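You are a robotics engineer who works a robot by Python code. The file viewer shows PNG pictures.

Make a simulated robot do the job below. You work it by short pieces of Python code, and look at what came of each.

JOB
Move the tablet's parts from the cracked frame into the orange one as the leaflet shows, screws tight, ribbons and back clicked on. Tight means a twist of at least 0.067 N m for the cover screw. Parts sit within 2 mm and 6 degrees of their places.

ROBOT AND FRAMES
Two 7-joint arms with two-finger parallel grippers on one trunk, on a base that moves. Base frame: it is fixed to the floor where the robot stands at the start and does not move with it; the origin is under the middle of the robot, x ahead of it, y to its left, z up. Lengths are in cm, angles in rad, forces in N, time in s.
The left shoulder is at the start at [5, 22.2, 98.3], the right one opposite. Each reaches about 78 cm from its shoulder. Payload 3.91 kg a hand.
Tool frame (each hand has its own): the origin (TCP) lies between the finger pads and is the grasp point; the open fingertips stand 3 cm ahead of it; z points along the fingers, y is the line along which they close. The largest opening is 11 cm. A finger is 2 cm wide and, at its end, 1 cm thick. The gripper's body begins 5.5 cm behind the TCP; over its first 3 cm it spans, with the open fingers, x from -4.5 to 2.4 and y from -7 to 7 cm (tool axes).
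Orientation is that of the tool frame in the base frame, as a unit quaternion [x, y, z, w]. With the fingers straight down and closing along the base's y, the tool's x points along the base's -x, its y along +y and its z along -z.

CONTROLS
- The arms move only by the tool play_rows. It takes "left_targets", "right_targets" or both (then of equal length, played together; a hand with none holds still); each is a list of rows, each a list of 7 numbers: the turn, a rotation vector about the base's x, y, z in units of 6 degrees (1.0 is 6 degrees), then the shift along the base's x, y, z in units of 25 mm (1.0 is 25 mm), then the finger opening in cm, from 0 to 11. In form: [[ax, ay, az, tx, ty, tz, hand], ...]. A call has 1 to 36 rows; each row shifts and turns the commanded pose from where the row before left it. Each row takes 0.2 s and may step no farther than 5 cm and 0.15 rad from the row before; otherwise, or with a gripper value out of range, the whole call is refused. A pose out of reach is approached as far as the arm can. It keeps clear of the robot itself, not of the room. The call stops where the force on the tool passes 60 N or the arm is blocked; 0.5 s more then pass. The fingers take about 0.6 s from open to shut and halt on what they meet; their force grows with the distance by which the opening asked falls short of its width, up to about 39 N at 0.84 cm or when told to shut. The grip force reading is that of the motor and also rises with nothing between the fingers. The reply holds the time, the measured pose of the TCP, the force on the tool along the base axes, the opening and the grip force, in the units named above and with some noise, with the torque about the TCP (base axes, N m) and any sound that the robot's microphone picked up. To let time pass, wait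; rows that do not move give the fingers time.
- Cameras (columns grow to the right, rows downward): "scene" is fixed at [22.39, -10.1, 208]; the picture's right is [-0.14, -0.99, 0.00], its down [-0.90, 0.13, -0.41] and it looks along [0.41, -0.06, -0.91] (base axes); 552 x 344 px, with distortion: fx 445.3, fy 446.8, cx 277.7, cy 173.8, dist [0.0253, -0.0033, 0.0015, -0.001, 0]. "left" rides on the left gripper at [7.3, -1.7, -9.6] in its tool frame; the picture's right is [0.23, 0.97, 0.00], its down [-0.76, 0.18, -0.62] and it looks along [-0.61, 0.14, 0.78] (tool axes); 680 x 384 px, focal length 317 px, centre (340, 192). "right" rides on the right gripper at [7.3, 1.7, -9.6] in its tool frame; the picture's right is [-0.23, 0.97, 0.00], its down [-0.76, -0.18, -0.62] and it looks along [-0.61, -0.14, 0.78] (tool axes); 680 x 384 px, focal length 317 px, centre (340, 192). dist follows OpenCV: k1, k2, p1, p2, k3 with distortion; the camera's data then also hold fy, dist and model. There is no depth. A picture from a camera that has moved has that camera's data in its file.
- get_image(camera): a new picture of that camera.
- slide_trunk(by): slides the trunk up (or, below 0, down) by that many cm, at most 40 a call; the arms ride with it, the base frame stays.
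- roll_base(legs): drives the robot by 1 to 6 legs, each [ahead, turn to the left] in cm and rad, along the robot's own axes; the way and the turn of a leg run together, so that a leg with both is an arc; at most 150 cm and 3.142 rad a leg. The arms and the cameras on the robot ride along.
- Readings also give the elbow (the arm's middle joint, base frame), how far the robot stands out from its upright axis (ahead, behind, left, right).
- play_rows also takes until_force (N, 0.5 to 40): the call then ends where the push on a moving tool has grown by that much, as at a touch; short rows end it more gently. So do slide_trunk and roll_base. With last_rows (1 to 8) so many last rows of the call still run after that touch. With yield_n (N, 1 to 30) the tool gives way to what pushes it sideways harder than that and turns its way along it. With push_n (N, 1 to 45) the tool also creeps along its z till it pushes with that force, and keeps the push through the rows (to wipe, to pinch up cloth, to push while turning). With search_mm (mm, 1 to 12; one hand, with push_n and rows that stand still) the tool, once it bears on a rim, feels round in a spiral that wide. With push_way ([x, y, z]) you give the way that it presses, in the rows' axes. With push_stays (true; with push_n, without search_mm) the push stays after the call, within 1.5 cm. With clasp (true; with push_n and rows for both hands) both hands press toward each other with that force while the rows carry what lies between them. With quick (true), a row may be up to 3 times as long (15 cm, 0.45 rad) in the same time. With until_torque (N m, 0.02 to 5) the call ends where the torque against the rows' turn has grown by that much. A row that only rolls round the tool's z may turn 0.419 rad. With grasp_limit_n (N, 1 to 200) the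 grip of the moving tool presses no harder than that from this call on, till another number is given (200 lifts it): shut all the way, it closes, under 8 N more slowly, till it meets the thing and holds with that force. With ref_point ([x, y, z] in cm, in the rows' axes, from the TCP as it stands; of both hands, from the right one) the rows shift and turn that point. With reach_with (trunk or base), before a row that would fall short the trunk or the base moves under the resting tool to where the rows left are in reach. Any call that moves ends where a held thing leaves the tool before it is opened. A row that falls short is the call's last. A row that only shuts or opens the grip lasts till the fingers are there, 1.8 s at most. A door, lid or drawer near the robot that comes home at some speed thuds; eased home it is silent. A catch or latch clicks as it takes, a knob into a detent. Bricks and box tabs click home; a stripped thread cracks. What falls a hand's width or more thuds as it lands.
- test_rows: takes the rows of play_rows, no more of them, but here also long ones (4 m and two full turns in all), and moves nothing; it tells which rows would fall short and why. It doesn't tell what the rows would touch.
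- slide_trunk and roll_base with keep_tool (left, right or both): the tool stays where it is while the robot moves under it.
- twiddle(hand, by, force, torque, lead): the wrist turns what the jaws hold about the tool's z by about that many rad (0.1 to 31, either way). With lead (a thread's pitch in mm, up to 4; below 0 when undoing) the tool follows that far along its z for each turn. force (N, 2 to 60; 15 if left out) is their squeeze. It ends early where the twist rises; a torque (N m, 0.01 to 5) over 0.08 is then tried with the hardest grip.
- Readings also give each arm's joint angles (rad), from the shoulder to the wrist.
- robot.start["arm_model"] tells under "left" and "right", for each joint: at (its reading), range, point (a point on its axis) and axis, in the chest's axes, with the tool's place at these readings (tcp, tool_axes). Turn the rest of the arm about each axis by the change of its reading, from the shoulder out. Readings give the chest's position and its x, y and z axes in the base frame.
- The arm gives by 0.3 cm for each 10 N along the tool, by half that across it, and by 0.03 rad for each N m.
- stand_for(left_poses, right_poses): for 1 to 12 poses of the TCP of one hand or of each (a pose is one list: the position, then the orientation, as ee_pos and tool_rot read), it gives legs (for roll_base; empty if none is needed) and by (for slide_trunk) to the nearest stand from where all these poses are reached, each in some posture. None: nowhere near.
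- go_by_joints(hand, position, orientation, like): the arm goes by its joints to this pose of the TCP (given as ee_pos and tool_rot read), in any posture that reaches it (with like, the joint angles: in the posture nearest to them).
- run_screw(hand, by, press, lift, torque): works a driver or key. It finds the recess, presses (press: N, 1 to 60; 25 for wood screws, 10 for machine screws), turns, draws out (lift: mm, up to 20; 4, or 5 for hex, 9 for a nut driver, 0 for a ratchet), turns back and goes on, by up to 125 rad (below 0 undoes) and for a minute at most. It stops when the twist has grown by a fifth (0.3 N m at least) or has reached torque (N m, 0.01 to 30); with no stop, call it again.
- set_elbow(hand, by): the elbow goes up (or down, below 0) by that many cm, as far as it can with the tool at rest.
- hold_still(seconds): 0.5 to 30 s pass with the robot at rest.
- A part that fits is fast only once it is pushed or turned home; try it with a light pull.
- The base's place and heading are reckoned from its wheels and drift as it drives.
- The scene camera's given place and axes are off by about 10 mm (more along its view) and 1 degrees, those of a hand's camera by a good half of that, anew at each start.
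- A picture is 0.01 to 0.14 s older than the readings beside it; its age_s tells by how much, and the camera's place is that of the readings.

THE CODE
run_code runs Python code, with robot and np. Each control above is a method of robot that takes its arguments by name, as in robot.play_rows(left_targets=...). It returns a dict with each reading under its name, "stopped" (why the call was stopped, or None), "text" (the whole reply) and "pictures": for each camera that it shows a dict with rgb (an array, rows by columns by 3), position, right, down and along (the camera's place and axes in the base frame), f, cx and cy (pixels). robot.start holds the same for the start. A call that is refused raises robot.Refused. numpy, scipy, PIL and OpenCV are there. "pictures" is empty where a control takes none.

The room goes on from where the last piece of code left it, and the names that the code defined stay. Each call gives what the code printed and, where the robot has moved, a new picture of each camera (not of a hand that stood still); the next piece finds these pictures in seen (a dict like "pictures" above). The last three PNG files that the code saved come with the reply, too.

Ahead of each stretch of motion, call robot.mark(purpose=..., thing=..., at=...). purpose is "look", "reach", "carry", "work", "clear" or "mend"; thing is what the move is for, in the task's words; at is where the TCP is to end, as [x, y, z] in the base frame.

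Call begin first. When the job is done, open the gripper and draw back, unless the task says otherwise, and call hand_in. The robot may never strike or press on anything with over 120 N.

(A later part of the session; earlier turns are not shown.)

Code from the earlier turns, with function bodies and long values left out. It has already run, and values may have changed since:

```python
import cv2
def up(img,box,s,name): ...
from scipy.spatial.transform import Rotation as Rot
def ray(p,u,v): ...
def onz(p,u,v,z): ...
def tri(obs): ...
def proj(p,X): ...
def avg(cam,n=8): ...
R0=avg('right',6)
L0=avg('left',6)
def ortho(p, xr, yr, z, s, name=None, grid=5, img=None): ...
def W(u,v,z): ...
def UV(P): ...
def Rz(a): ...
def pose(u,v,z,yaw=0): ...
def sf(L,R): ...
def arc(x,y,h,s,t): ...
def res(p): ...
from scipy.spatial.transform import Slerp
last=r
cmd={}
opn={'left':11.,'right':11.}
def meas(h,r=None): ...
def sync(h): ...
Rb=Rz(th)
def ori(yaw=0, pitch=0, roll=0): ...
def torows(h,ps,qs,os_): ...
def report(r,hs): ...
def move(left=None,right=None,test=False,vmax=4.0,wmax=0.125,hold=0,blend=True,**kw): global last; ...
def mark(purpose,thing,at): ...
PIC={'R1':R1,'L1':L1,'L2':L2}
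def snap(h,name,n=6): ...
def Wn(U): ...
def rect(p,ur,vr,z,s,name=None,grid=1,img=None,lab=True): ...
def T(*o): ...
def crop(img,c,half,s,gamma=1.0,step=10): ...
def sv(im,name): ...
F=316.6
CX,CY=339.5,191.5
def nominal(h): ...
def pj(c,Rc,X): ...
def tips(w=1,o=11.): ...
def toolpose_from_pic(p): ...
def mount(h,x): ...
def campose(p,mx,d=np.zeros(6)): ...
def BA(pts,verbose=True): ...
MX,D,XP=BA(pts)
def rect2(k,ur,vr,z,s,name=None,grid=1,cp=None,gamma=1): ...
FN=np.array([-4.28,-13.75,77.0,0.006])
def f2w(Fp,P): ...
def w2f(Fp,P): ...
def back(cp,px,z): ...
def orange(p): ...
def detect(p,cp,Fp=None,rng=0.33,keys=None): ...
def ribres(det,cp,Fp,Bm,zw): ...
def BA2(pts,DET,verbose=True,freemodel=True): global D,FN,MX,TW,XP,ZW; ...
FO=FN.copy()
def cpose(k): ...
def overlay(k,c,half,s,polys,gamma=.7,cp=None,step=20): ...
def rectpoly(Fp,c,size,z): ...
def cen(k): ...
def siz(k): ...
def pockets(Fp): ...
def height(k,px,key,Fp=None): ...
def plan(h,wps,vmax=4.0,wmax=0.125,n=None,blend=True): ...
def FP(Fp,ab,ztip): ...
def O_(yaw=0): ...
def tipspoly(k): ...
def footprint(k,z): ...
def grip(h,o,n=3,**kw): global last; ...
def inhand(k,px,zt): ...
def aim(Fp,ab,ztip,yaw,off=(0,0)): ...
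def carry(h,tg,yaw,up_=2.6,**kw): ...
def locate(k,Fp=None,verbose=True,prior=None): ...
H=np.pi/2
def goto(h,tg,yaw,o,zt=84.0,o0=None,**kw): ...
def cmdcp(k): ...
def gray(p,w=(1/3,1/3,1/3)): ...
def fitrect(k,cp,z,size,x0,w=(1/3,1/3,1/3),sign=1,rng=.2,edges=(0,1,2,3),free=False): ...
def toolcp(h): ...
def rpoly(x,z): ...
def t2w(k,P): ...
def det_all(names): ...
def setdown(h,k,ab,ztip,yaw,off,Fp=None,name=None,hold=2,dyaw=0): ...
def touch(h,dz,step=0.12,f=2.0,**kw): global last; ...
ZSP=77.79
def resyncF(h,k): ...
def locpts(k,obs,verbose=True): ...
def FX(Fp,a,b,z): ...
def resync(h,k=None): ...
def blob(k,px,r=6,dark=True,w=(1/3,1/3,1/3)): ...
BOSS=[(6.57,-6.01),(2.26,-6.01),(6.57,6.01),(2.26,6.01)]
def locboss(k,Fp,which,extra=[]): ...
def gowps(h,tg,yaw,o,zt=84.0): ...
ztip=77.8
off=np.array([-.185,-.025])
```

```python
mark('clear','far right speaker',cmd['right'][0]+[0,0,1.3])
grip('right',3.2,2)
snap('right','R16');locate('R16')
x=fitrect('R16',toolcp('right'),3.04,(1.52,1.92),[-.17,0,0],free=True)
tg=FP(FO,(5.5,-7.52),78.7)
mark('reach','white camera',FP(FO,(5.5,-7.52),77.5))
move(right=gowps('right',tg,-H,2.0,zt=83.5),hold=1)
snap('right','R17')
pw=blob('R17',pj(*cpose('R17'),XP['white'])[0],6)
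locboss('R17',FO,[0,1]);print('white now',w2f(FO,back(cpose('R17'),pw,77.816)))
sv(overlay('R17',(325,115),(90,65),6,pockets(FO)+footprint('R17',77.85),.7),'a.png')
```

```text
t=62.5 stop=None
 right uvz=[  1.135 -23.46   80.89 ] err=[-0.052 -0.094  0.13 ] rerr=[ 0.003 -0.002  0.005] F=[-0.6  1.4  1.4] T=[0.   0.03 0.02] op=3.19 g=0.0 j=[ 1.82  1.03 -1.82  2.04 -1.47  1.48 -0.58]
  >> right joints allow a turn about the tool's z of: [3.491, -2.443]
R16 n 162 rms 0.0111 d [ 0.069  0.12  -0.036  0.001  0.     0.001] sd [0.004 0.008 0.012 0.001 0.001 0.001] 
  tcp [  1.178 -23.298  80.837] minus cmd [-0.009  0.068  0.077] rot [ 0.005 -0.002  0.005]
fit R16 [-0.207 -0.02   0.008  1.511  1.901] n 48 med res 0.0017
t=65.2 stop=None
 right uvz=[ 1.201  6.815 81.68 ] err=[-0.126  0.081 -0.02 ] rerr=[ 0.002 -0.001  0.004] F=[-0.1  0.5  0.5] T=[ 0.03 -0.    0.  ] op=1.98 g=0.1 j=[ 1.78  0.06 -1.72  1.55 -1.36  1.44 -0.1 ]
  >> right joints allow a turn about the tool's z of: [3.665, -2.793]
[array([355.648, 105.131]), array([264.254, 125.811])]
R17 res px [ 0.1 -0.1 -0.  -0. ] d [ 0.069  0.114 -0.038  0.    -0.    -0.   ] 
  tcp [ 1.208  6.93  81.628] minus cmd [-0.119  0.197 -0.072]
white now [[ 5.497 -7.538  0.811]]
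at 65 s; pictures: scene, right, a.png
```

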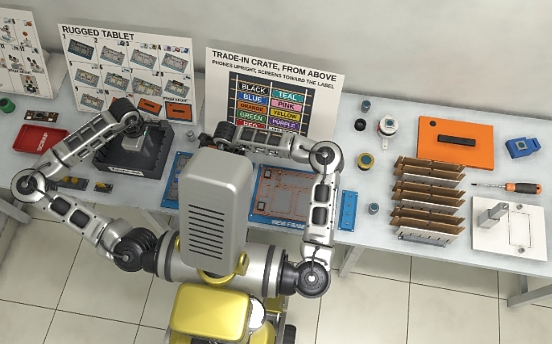

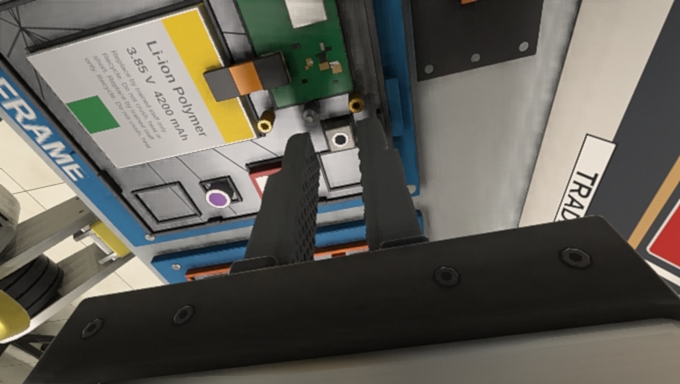

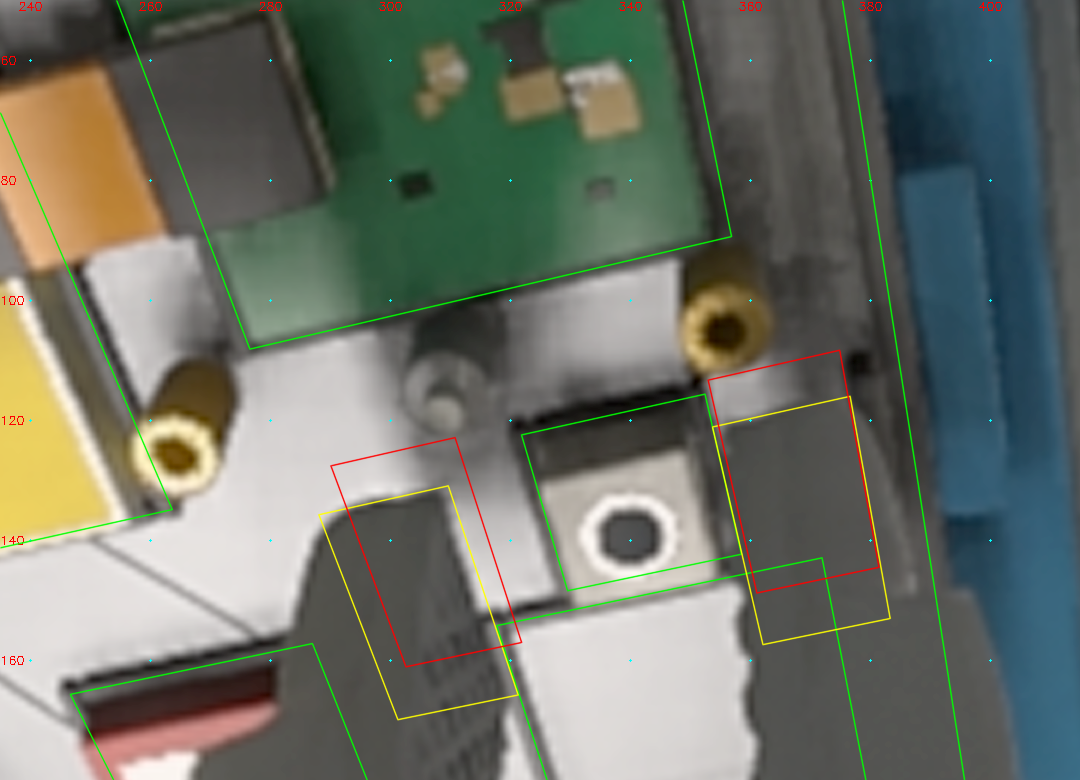

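```python
def pick(h,k,ab,ztip,yaw,o,name,Fp=None,hold=1):
    resync(h,k);Fp=FO if Fp is None else Fp
    tg=FP(Fp,ab,ztip);dz=cmd[h][0][2]-tg[2]
    move(**{h:[(tg+[0,0,dz*.6],O_(yaw),None,.6),(tg,None,None,.5)]},hold=hold)
    grip(h,o);snap(h,name)
pick('right','R17',(5.5,-7.47),77.52,-H,.82,'R18')
t,Rt=locboss('R18',FO,[0,1]);ztip=t[2]-3
pw=blob('R18',(337,146),6);P=inhand('R18',[pw],3-(77.816-ztip))[0];print(pw,P);off=P[:2]
sv(overlay('R18',(325,130),(60,50),8,pockets(FO)+[(t2w('R18',[P]),(255,0,0))],.7),'a.png')
```

```text
t=66.2 stop=None
 right uvz=[ 1.513  6.526 80.83 ] err=[ 0.186 -0.258  0.31 ] rerr=[ 0.005 -0.004  0.004] F=[-0.8  0.1  3.2] T=[ 0.02 -0.02  0.  ] op=2.00 g=0.0 j=[ 1.76  0.06 -1.74  1.55 -1.38  1.42 -0.11]
  >> right joints allow a turn about the tool's z of: [3.665, -2.793]
t=67.2 stop=None
 right uvz=[ 1.462  6.52  80.84 ] err=[ 0.135 -0.263  0.32 ] rerr=[ 0.005 -0.004  0.004] F=[-1.2 -0.4  1.7] T=[-0.    0.04 -0.05] op=1.11 g=13.5 j=[ 1.76  0.06 -1.74  1.55 -1.38  1.42 -0.11]
  >> right joints allow a turn about the tool's z of: [3.665, -2.793]
[array([349.452, 105.731]), array([252.877, 127.837])]
R18 res px [ 0.1 -0.  -0.1  0. ] d [ 0.023  0.008  0.024  0.     0.    -0.   ] 
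  tcp [ 1.421  6.55  80.828] minus cmd [ 0.094 -0.234  0.308]
[336.882 147.214] [-0.146 -0.025  3.012]
at 67 s; pictures: scene, right, a.png
```

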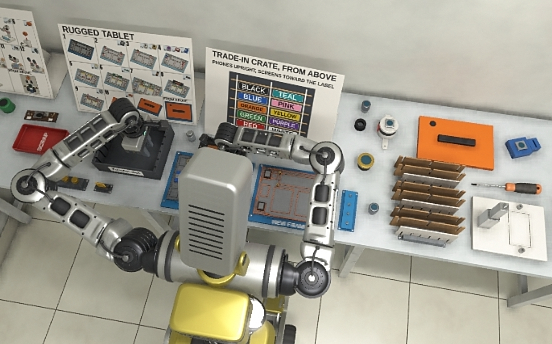

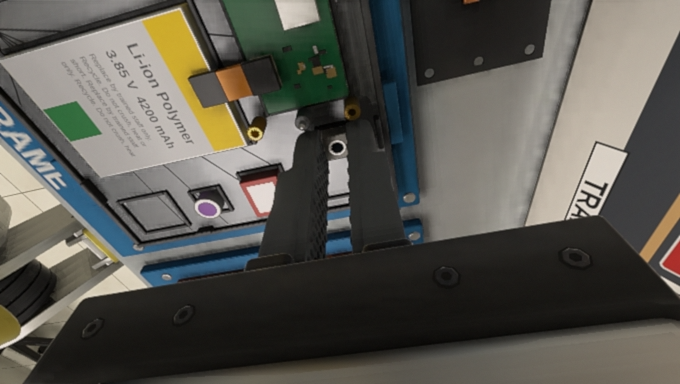

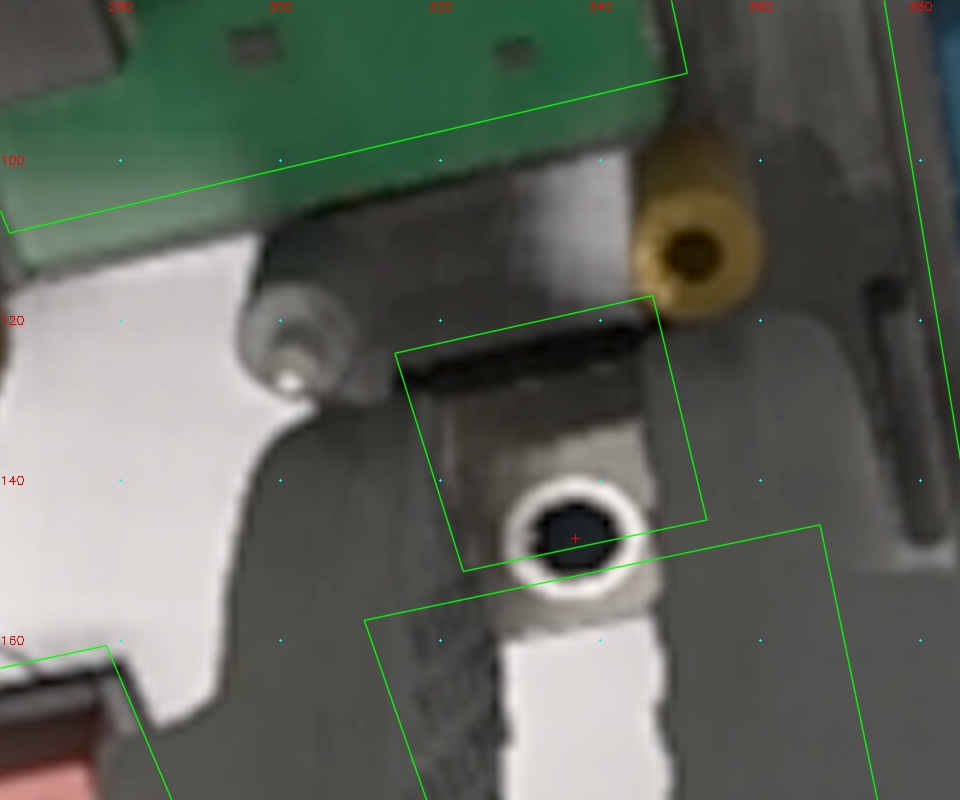

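```python
b1=blob('R18',(351.7,112),3.3);b2=blob('R18',(256,134),3.3);print(b1,b2)
pp=blob('R18',(207,208),8,dark=False,w=(.5,-1,.5));print(pp)
t,Rt=locpts('R18',[(FX(FO,*BOSS[0],77.85),b1),(FX(FO,*BOSS[1],77.85),b2),(XP['purple'],pp)]);ztip=t[2]-3
print(w2f(FO,t))
P=inhand('R18',[pw],3-(77.816-ztip))[0];print(pw,P);off=P[:2]
sv(overlay('R18',(290,140),(110,85),6,pockets(FO)+footprint('R18',77.85),.7),'a.png')
```

```text
[351.436 111.927] [254.825 133.741]
[206.942 208.887]
R18 res px [-0.3 -0.2  0.  -0.5  0.2  0.7] d [ 0.015  0.246 -0.058 -0.001  0.001  0.002] 
  tcp [ 1.413  6.788 80.747] minus cmd [0.086 0.004 0.227]
[[ 5.586 -7.465  3.742]]
[336.882 147.214] [-0.099 -0.014  2.931]
at 67 s; pictures: a.png
```

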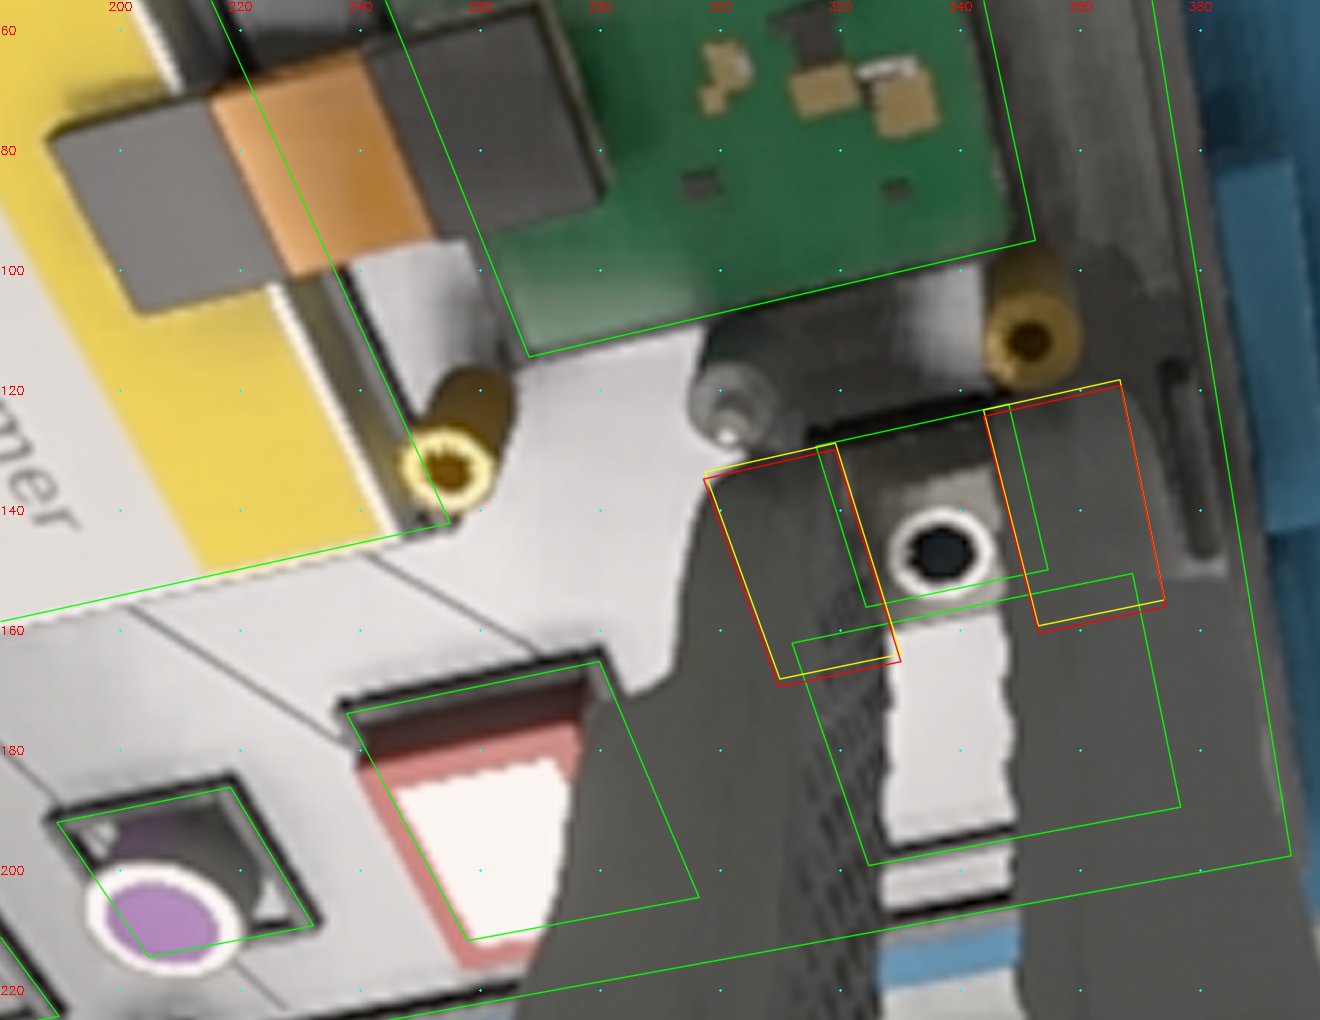

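```python
mark('carry','white camera',aim(FN,cen('white'),ztip,-H,off))
carry('right',aim(FN,(5.5,-7.6),ztip+.75,-H,off),-H,up_=2.6,hold=1)
snap('right','R19');t,Rt=locate('R19')
pw=blob('R19',pw,6);P=inhand('R19',[pw],3-(77.816-ztip))[0];print(pw,P);off=P[:2]
x=fitrect('R19',cpose('R19'),ZSP,(1.92,1.52),[*f2w(FN,[5.5,-9.8,0])[0,:2],0],free=True,edges=(0,1,2,3));print(w2f(FN,[*x[:2],0]))
sv(overlay('R19',(325,140),(80,60),7,pockets(FN)+footprint('R19',77.8),.7),'a.png')
```

```text
t=69.9 stop=None
 right uvz=[  1.266 -21.33   81.61 ] err=[ 0.077 -0.082  0.113] rerr=[ 0.005 -0.004  0.004] F=[-0.8  0.5  0.7] T=[ 0.01 -0.01  0.01] op=1.11 g=13.7 j=[ 1.82  0.97 -1.79  2.03 -1.45  1.49 -0.53]
  >> right joints allow a turn about the tool's z of: [3.491, -2.443]
R19 n 206 rms 0.0101 d [ 0.149  0.143  0.078 -0.    -0.002  0.001] sd [0.004 0.008 0.011 0.001 0.001 0.001] 
  tcp [  1.403 -21.185  81.721] minus cmd [0.214 0.063 0.224] rot [ 0.003 -0.005  0.004]
[336.864 147.244] [-0.1   -0.015  2.931]
fit R19 [  1.292 -23.502   0.002   1.898   1.495] n 23 med res 0.0047
[[  5.629  -9.755 -77.005]]
at 70 s; pictures: scene, right, a.png
```

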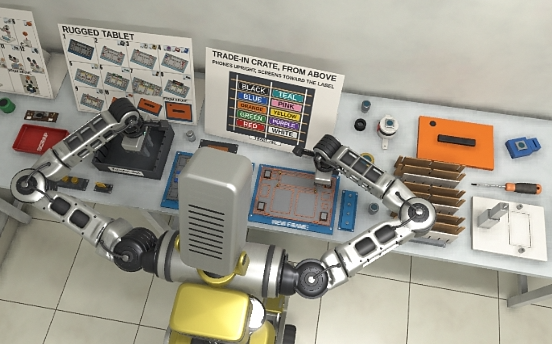

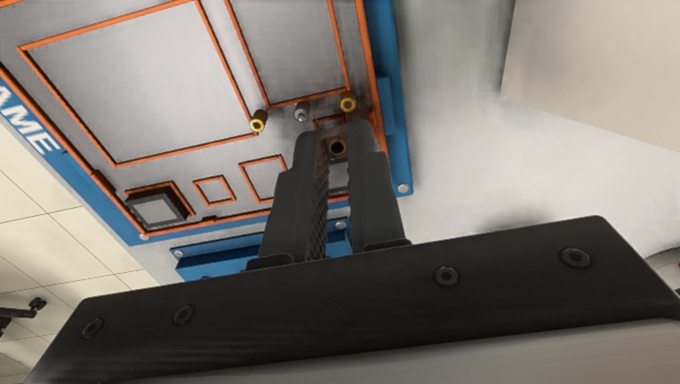

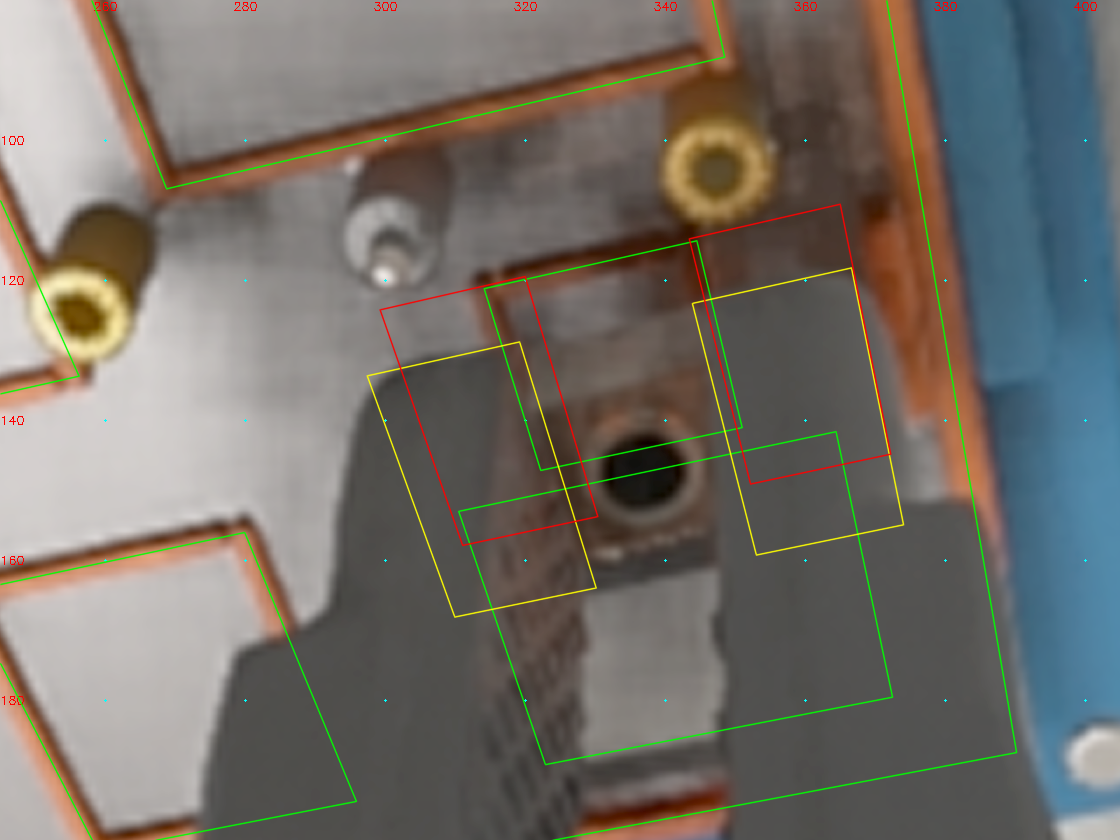

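```python
def lower(h,k,ab,ztip,yaw,off,name,Fp=None,dyaw=0):
    resync(h,k);Fp=FN if Fp is None else Fp
    tg=aim(Fp,ab,ztip,yaw+dyaw,off)
    move(**{h:[(tg,O_(yaw+dyaw),None,.5)]},hold=1)
    snap(h,name);t,Rt=locate(name)
    print('held point minus place',w2f(Fp,t+Rt.apply([*off,3]))[0][:2]-ab,'tip z',(t+Rt.apply([0,0,3]))[2].round(3))
lower('right','R19',np.array([5.5,-7.6]),ztip+.4,-H,off,'R20')
```

```text
t=70.8 stop=None
 right uvz=[  1.171 -21.528  81.01 ] err=[-0.019 -0.282 -0.137] rerr=[ 0.005 -0.004  0.004] F=[0.7 0.2 1.1] T=[ 0.   -0.01  0.03] op=1.11 g=13.4 j=[ 1.81  0.98 -1.8   2.04 -1.47  1.48 -0.53]
  >> right joints allow a turn about the tool's z of: [3.491, -2.443]
R20 n 202 rms 0.0084 d [ 0.089  0.124 -0.008 -0.002 -0.002  0.   ] sd [0.004 0.007 0.01  0.001 0.001 0.001] 
  tcp [  1.167 -21.406  81.009] minus cmd [-0.023 -0.159 -0.137] rot [ 0.003 -0.005  0.004]
held point minus place [-0.008 -0.151] tip z 78.009
at 71 s; pictures: scene, right
```

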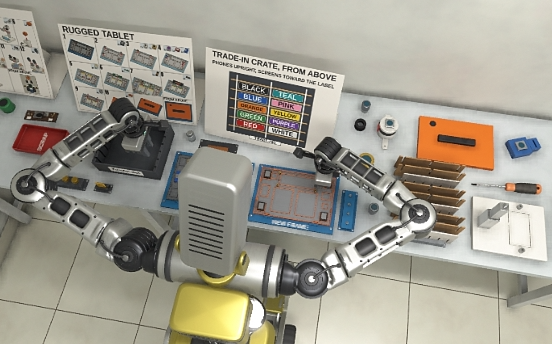

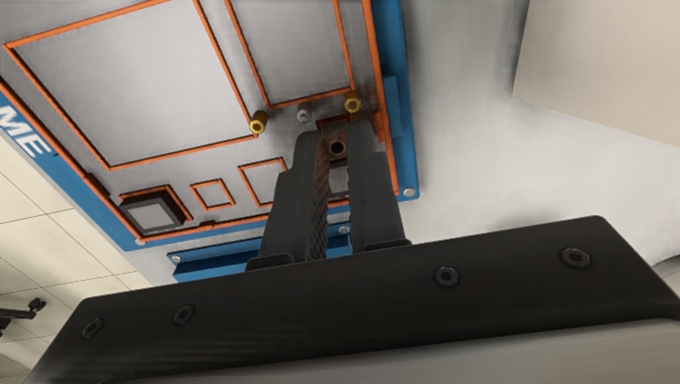

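```python
lower('right','R20',np.array([5.5,-7.6]),ztip+.25,-H,off,'R21')
```

```text
t=71.5 stop=None
 right uvz=[  1.047 -21.368  80.98 ] err=[-0.143 -0.122 -0.017] rerr=[ 0.005 -0.004  0.004] F=[ 0.1 -0.5  0.1] T=[0.01 0.   0.02] op=1.11 g=13.0 j=[ 1.81  0.98 -1.8   2.04 -1.47  1.48 -0.52]
  >> right joints allow a turn about the tool's z of: [3.491, -2.443]
R21 n 204 rms 0.0083 d [ 0.111  0.072  0.062 -0.001 -0.002  0.   ] sd [0.004 0.007 0.01  0.001 0.001 0.001] 
  tcp [  1.143 -21.336  81.016] minus cmd [-0.047 -0.089  0.019] rot [ 0.003 -0.005  0.004]
held point minus place [-0.031 -0.081] tip z 78.016
at 72 s; pictures: scene
```

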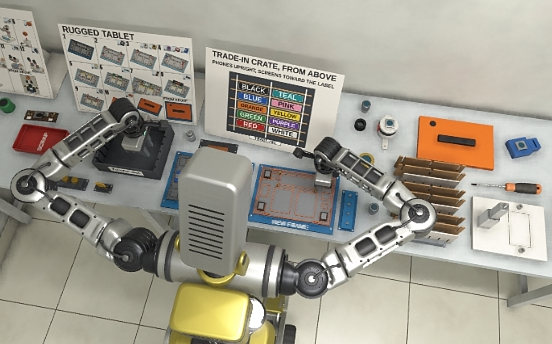

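```python
resync('right','R21')
tg=aim(FN,(5.5,-7.6),ztip-.07,-H,off)
move(right=[(tg+[0,0,.3],None,None,.3),(tg,None,None,.25)],hold=2)
snap('right','R22');t,Rt=locate('R22')
print('held point minus place',w2f(FN,t+Rt.apply([*off,3]))[0][:2]-[5.5,-7.6],'tip z',t[2]-3,'pick',ztip)
sv(np.hstack([crop(PIC['R18']['rgb'],(335,140),(40,40),8,.5),crop(PIC['R22']['rgb'],(335,140),(40,40),8,.5)]),'a.png')
```

```text
t=72.6 stop=None
 right uvz=[  1.2   -21.256  80.91 ] err=[ 0.01  -0.01   0.233] rerr=[ 0.001 -0.006  0.004] F=[-0.8 -1.   7. ] T=[-0.08  0.01 -0.03] op=1.11 g=13.5 j=[ 1.81  0.97 -1.8   2.04 -1.47  1.48 -0.52]
  >> right joints allow a turn about the tool's z of: [3.491, -2.443]
R22 n 207 rms 0.0096 d [ 0.064  0.122 -0.002  0.001 -0.     0.001] sd [0.004 0.007 0.009 0.001 0.001 0.001] 
  tcp [  1.187 -21.115  80.919] minus cmd [-0.003  0.132  0.242] rot [ 0.002 -0.007  0.004]
held point minus place [0.016 0.137] tip z 77.91926502273921 pick 77.74686542091449
at 73 s; pictures: scene, a.png
```

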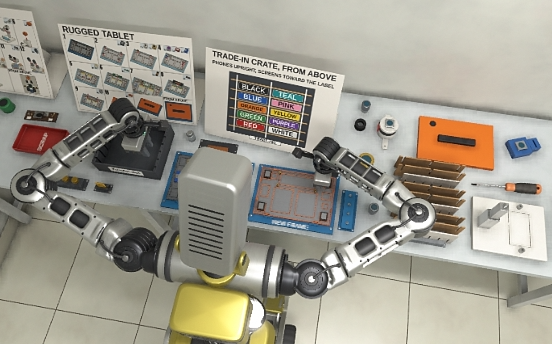

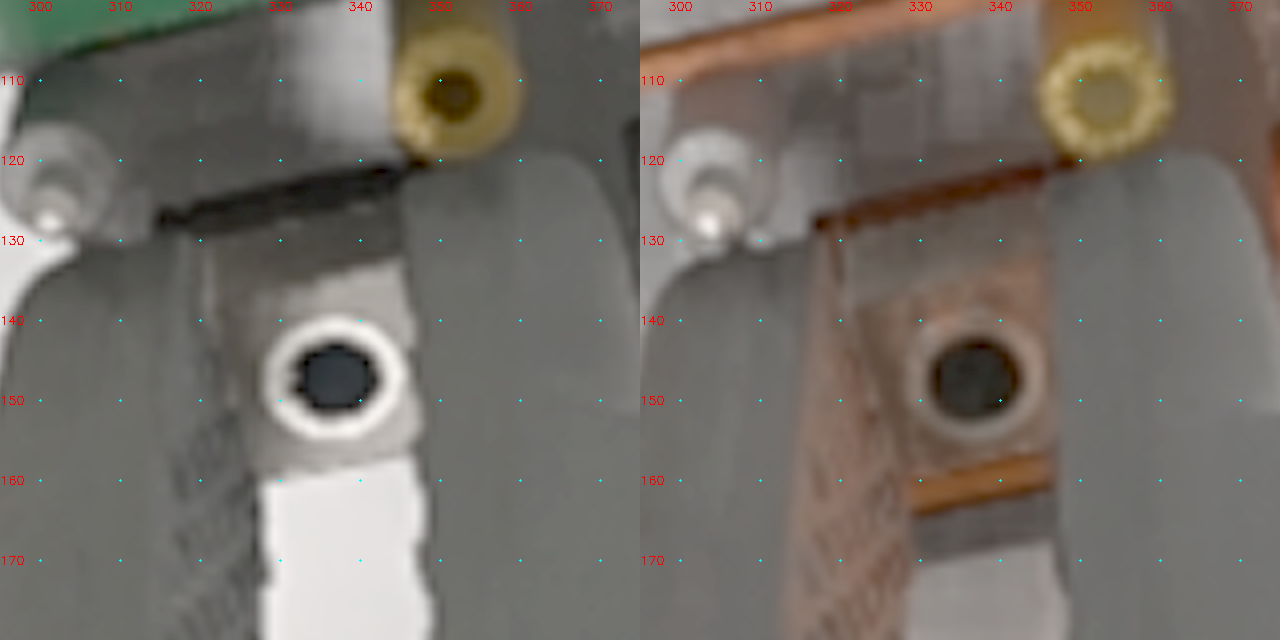

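```python
def rel(h,steps,hold=1,**kw):
    """rows given as (du,dv,dz) in cm along the bench axes"""
    global last
    rows=[[0,0,0]+[float(x) for x in Rb.apply(s)/2.5]+[opn[h]] for s in steps]+[[0.]*6+[opn[h]]]*hold
    r=robot.play_rows(**{h+'_targets':rows},**kw);last=r
    cmd[h]=(cmd[h][0]+Rb.apply(np.sum(steps,0)),cmd[h][1]);report(r,[h]);return r
rel('right',[(0,-.03,.08),(0,-.06,0),(0,-.06,0),(0,-.02,-.04),(0,0,-.04)],hold=2)
snap('right','R23');t,Rt=locate('R23')
pw=blob('R23',pw,6);print(pw)
print('held point minus place',w2f(FN,t+Rt.apply([*off,3]))[0][:2]-[5.5,-7.6],'tip z',t[2]-3,'pick',ztip)
sv(np.hstack([crop(PIC['R22']['rgb'],(335,140),(40,40),8,.5),crop(PIC['R23']['rgb'],(335,140),(40,40),8,.5)]),'a.png')
```

```text
t=74.1 stop=None
 right uvz=[  1.105 -21.287  80.96 ] err=[-0.085  0.13   0.283] rerr=[ 0.004 -0.005  0.005] F=[-0.9  2.5  6.1] T=[-0.03  0.02 -0.01] op=1.11 g=13.6 j=[ 1.81  0.97 -1.8   2.04 -1.47  1.48 -0.52]
  >> right joints allow a turn about the tool's z of: [3.491, -2.443]
R23 n 207 rms 0.0099 d [ 0.135  0.056 -0.031 -0.    -0.     0.   ] sd [0.004 0.007 0.009 0.001 0.001 0.001] 
  tcp [  1.19  -21.203  80.926] minus cmd [0.    0.213 0.249] rot [ 0.004 -0.006  0.005]
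[336.826 147.303]
held point minus place [0.017 0.055] tip z 77.92574806451273 pick 77.74686542091449
at 74 s; pictures: scene, a.png
```

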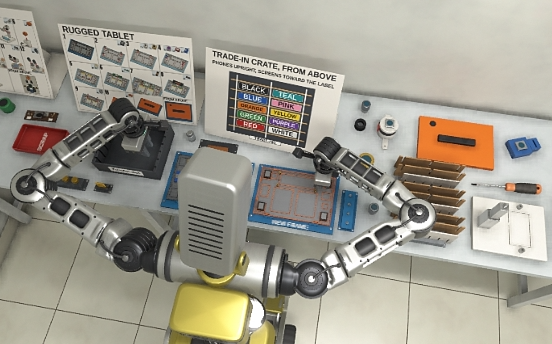

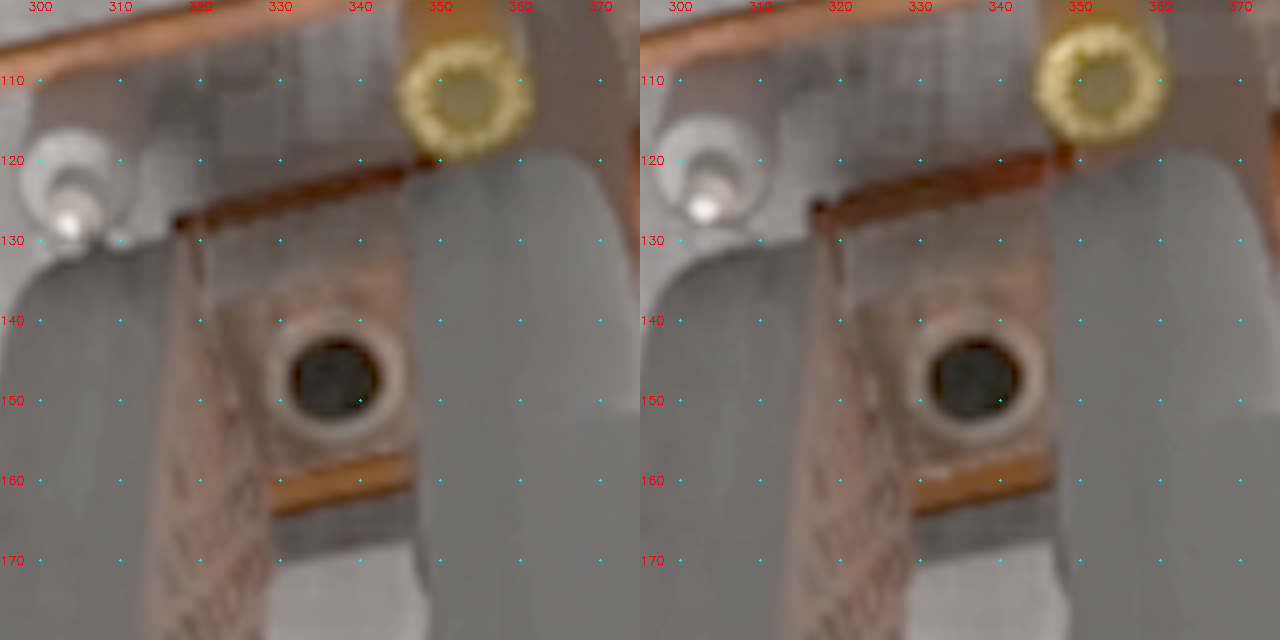

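```python
def ony(h,px,y):
    c,Rc=toolcp(h);px=np.atleast_2d(px);d=Rc.apply(np.c_[(px[:,0]-CX)/F,(px[:,1]-CY)/F,np.ones(len(px))]);return c+d*((y-c[1])/d[:,1])[:,None]
# side view of the open finger, rectified on its inner face
def side(h,img,y):
    xs=np.arange(2.5,-2.5,-1/70);zs=np.arange(-3,4,1/70);Z,X=np.meshgrid(zs,xs,indexing='ij')
    uv=pj(*toolcp(h),np.c_[X.ravel(),np.full(X.size,y),Z.ravel()]).reshape(X.shape+(2,)).astype(np.float32)
    im=cv2.remap(img,uv[...,0],uv[...,1],cv2.INTER_CUBIC);im=(255*(im/255.)**.6).astype(np.uint8)
    for x in(-1,0,1): cv2.line(im,(int((2.5-x)*70),0),(int((2.5-x)*70),490),(255,0,0),1)
    cv2.line(im,(0,420),(350,420),(255,0,0),1);return im
sv(np.hstack([side('right',R0['rgb'],-5.5),side('right',R0['rgb'],5.5),side('left',L0['rgb'],-5.5),side('left',L0['rgb'],5.5)]),'a.png')
sv(overlay('R23',(335,160),(50,55),10,[(rectpoly(FN,(5.5,-9.8),(2.6,2.2),77.79),(0,255,0)),(rectpoly(FN,(5.5,-9.8),(1.92,1.52),77.8),(0,255,0))]+footprint('R23',77.79),.5),'b.png')
```

```text
at 74 s; pictures: a.png, b.png
```

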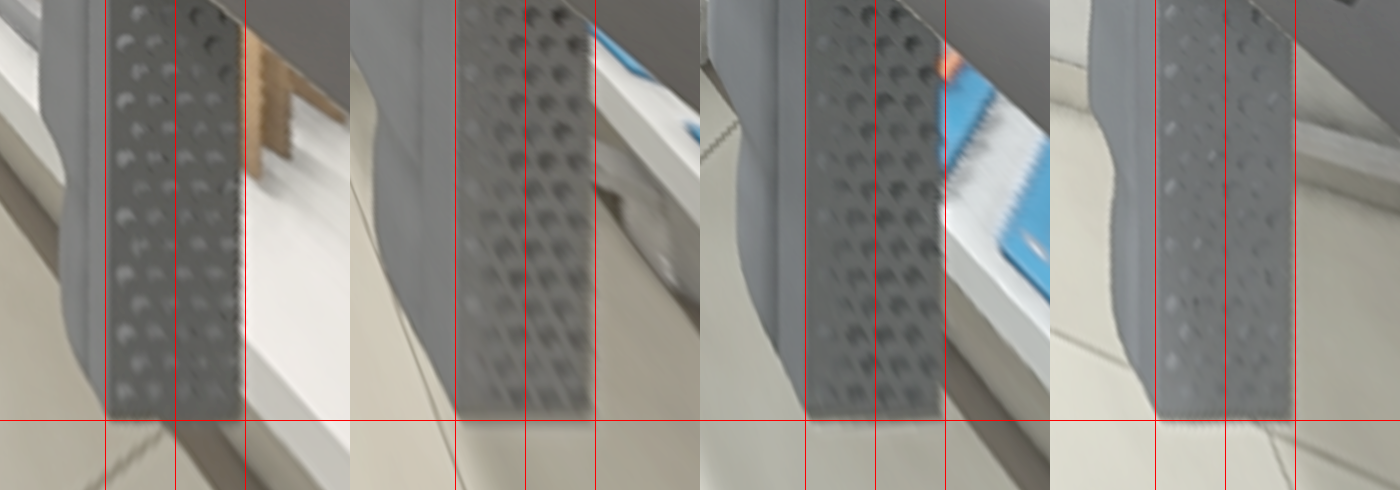

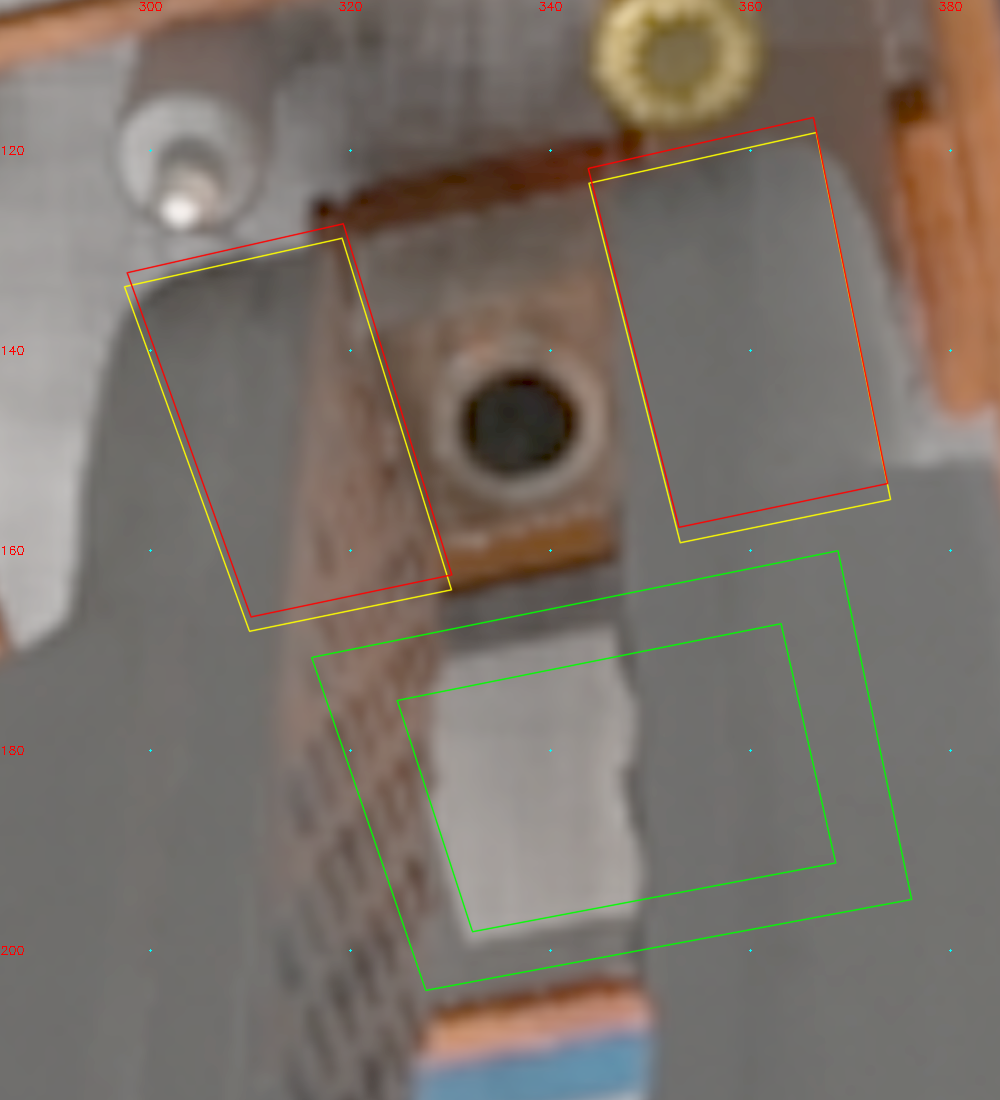

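```python
def aim3(Fp,ab,z,Q,pt): P=FX(Fp,ab[0],ab[1],z);return W(*P)-Q.apply(pt)
PT=np.array([-.1,-.015,3.857]);Q7=ori(FN[3]-H,np.radians(7))
cmd['right']=(cmd['right'][0]+Rb.apply([0,.13,.03]),cmd['right'][1])
mark('mend','white camera',aim3(FN,(5.5,-7.6),76.96,Q7,PT))
p0=cmd['right'][0]
move(right=[(p0+Rb.apply([0,.1,.6]),None,None,.3),(aim3(FN,(5.5,-7.6),77.9,Q7,PT),Q7,None,.5),(aim3(FN,(5.5,-7.6),77.35,Q7,PT),Q7,None,.35)],hold=1)
snap('right','R24');t,Rt=locate('R24')
print(blob('R24',pw,6),w2f(FN,t+Rt.apply(PT))[0]+[-5.5,7.6,FN[2]])
sv(overlay('R24',(335,160),(50,55),10,[(rectpoly(FN,(5.5,-9.8),(2.6,2.2),77.79),(0,255,0)),(rectpoly(FN,(5.5,-9.8),(1.92,1.52),77.8),(0,255,0))],.5),'b.png')
```

```text
t=75.6 stop=None
 right uvz=[  1.206 -20.877  81.2  ] err=[ 0.013 -0.1    0.034] rerr=[ 0.001 -0.     0.005] F=[-0.   0.1  0.8] T=[0.03 0.02 0.  ] op=1.11 g=12.9 j=[ 1.86  0.88 -1.85  2.03 -1.48  1.55 -0.45]
  >> right joints allow a turn about the tool's z of: [3.491, -2.443]
R24 n 206 rms 0.0112 d [ 0.049  0.088  0.025  0.    -0.001  0.001] sd [0.004 0.007 0.009 0.001 0.001 0.001] 
  tcp [  1.197 -20.791  81.222] minus cmd [ 0.005 -0.014  0.056] rot [ 0.001 -0.     0.005]
[336.817 147.304] [ 0.009 -0.01  77.405]
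at 76 s; pictures: scene, right, b.png
```

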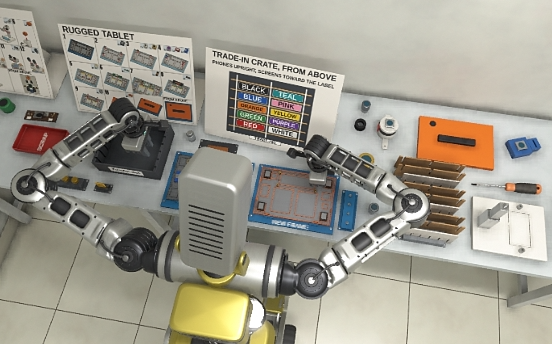

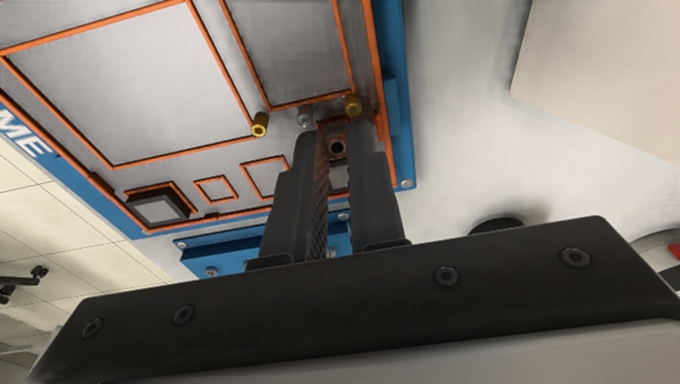

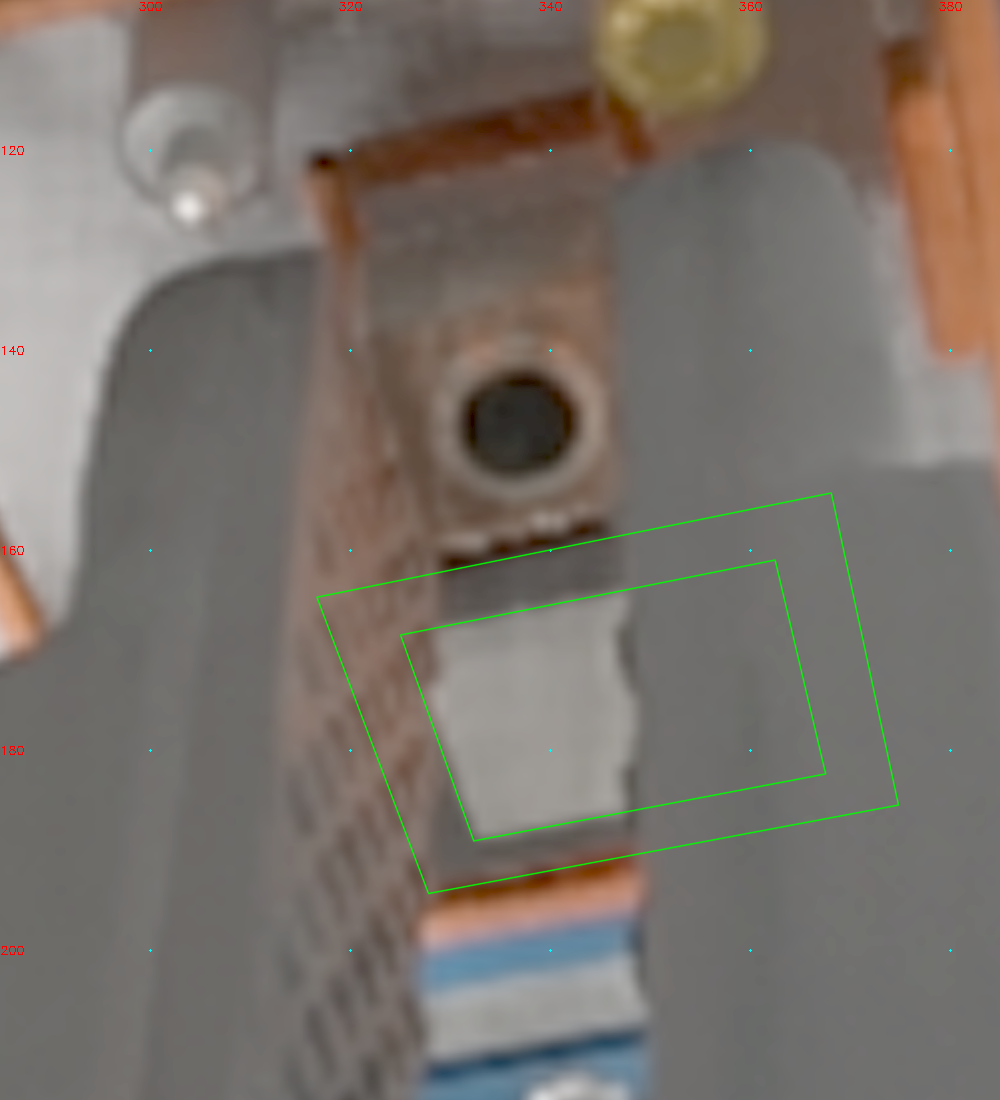

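```python
rel('right',[(0,0,-.2),(0,0,-.18),(0,0,-.11)],hold=2)
snap('right','R25');t,Rt=locate('R25')
print(blob('R25',pw,6),w2f(FN,t+Rt.apply(PT))[0]+[-5.5,7.6,FN[2]])
spk=[(rectpoly(FN,(5.5,-9.8),(2.6,2.2),77.79),(0,255,0)),(rectpoly(FN,(5.5,-9.8),(1.92,1.52),77.8),(0,255,0))]
sv(overlay('R25',(335,160),(50,55),8,spk,.5),'b.png')
```

```text
t=76.7 stop=None
 right uvz=[  1.091 -20.945  80.84 ] err=[-0.102 -0.168  0.164] rerr=[ 0.002 -0.001  0.005] F=[-0.3 -0.2  1.5] T=[-0.03  0.   -0.02] op=1.11 g=14.0 j=[ 1.85  0.88 -1.85  2.03 -1.5   1.54 -0.45]
  >> right joints allow a turn about the tool's z of: [3.491, -2.443]
R25 n 204 rms 0.012 d [ 0.075  0.151 -0.081  0.001 -0.001  0.002] sd [0.003 0.006 0.008 0.001 0.001 0.001] 
  tcp [  1.177 -20.792  80.74 ] minus cmd [-0.016 -0.015  0.064] rot [ 0.003 -0.002  0.005]
[336.83  147.328] [-0.007 -0.005 76.922]
at 77 s; pictures: scene, right, b.png
```

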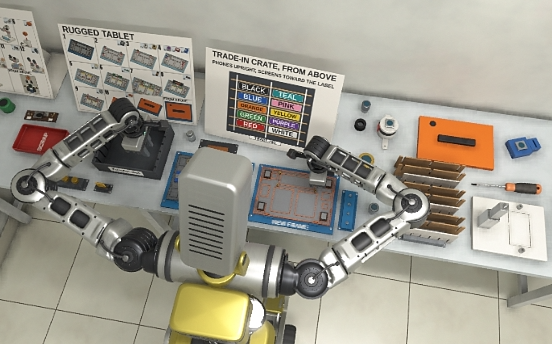

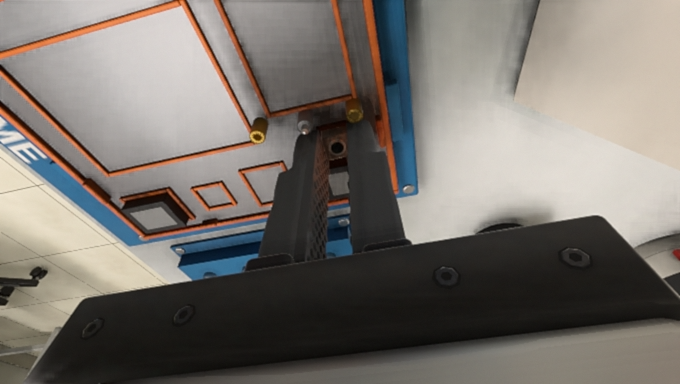

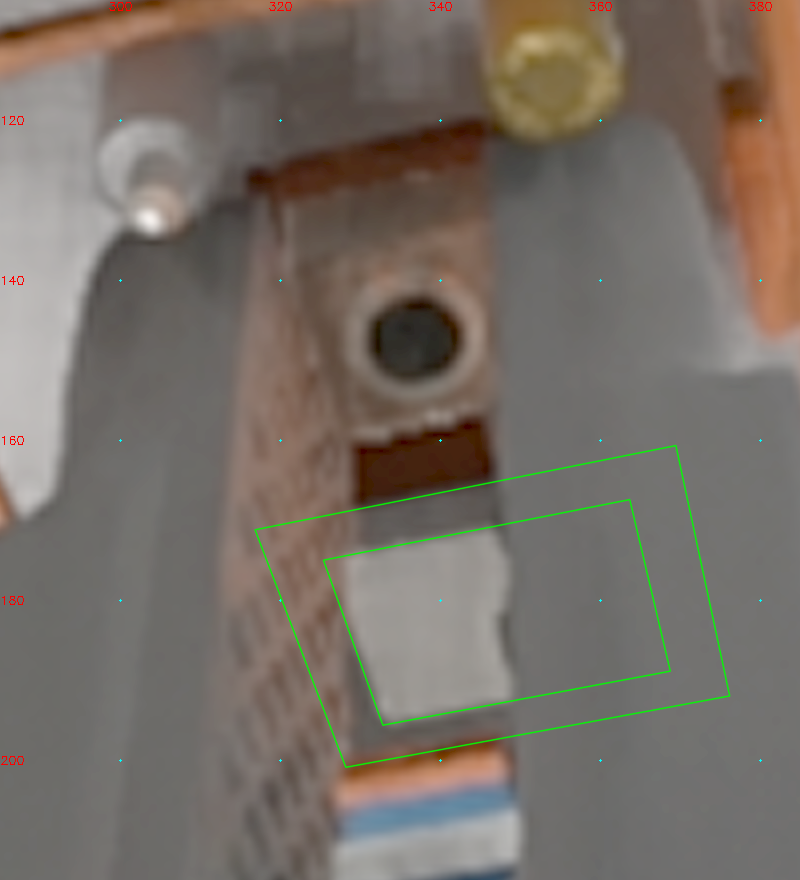

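```python
mark('clear','white camera',cmd['right'][0]+[0,0,1.3])
grip('right',1.65,2)
snap('right','R26');t,Rt=locate('R26')
pw2=blob('R26',pw,6);print('white lens at',w2f(FN,back(cpose('R26'),pw2,77.816)))
def findboss(k,px,r_):
    im=PIC[k]['rgb'].astype(np.float32);B=((im[...,0]+im[...,1])/2-im[...,2])/(im.mean(2)+30)
    G=im.mean(2);yy,xx=np.mgrid[-14:15,-14:15];rr=np.hypot(xx,yy)
    ring=((rr>r_*1.15)&(rr<r_*2.0)).astype(np.float32);ring/=ring.sum();core=(rr<r_*.85).astype(np.float32);core/=core.sum()
    S=np.clip(cv2.filter2D(B,-1,ring),0,.5)*(cv2.filter2D(G,-1,ring)-cv2.filter2D(G,-1,core))
    x0,y0=int(round(px[0])),int(round(px[1]));w=S[max(0,y0-8):y0+9,max(0,x0-8):x0+9];j,i=np.unravel_index(np.argmax(w),w.shape)
    return blob(k,(max(0,x0-8)+i,max(0,y0-8)+j),r_)
def locboss(k,Fp,which,extra=[]):
    obs=[];D.pop(k,None)
    for i in which:
        X=FX(Fp,*BOSS[i],77.85);cp=cpose(k);px=pj(*cp,X)[0];r_=.135*F/np.linalg.norm(X-cp[0])*1.1
        if 8<px[0]<672 and 8<px[1]<376: obs.append((X,findboss(k,px,r_)))
    print([o[1] for o in obs]);return locpts(k,obs+extra)
RWAIT=W(-4,-34,87)
tg=FP(FO,(5.5,7.38),78.9)
mark('reach','gold camera',FP(FO,(5.5,7.38),77.7))
move(left=gowps('left',tg,H,2.2,zt=84.5),right=gowps('right',RWAIT,-H,1.65,zt=85),hold=1)
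snap('left','L17');locboss('L17',FO,[2,3])
pg=blob('L17',pj(*cpose('L17'),XP['gold'])[0],10);print('gold at',w2f(FO,back(cpose('L17'),pg,77.927)))
sv(overlay('L17',(345,115),(90,65),6,pockets(FO)+footprint('L17',77.85),.7),'a.png')
```

```text
t=77.5 stop=None
 right uvz=[  1.035 -20.868  80.66 ] err=[-0.158 -0.091 -0.016] rerr=[ 0.002 -0.001  0.005] F=[-0.4 -0.1  0.3] T=[-0.03  0.01  0.02] op=1.62 g=0.2 j=[ 1.84  0.88 -1.85  2.03 -1.5   1.54 -0.45]
  >> right joints allow a turn about the tool's z of: [3.491, -2.443]
R26 n 193 rms 0.0122 d [ 0.125  0.081 -0.013  0.001 -0.001  0.001] sd [0.004 0.007 0.009 0.001 0.001 0.001] 
  tcp [  1.17  -20.79   80.629] minus cmd [-0.023 -0.013 -0.047] rot [ 0.003 -0.002  0.006]
white lens at [[ 5.453 -7.555  0.811]]
t=79.3 stop=None
 left uvz=[ 1.416 21.774 82.05 ] err=[0.008 0.141 0.15 ] rerr=[-0.001 -0.002  0.002] F=[ 0.1  0.1 -0.6] T=[0.   0.02 0.01] op=2.18 g=0.0 j=[ 2.01  0.9  -2.01  2.01 -1.36  1.38 -0.55]
 right uvz=[ -4.137 -34.067  86.93 ] err=[-0.137 -0.067 -0.07 ] rerr=[ 0.005 -0.004  0.005] F=[ 0.3 -0.4 -0.1] T=[0.   0.03 0.03] op=1.62 g=0.1 j=[ 1.98  1.42 -1.73  2.11 -1.39  1.74 -0.87]
  >> left joints allow a turn about the tool's z of: [2.443, -3.665]
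  >> right joints allow a turn about the tool's z of: [3.84, -2.094]
[array([316.988,  93.062]), array([409.286, 114.065])]
L17 res px [ 0.1 -0.  -0.1 -0. ] d [ 0.021 -0.069 -0.062 -0.    -0.    -0.   ] 
  tcp [ 1.484 21.695 81.952] minus cmd [0.076 0.062 0.052]
gold at [[5.501 7.533 0.922]]
at 79 s; pictures: scene, right, left, a.png
```

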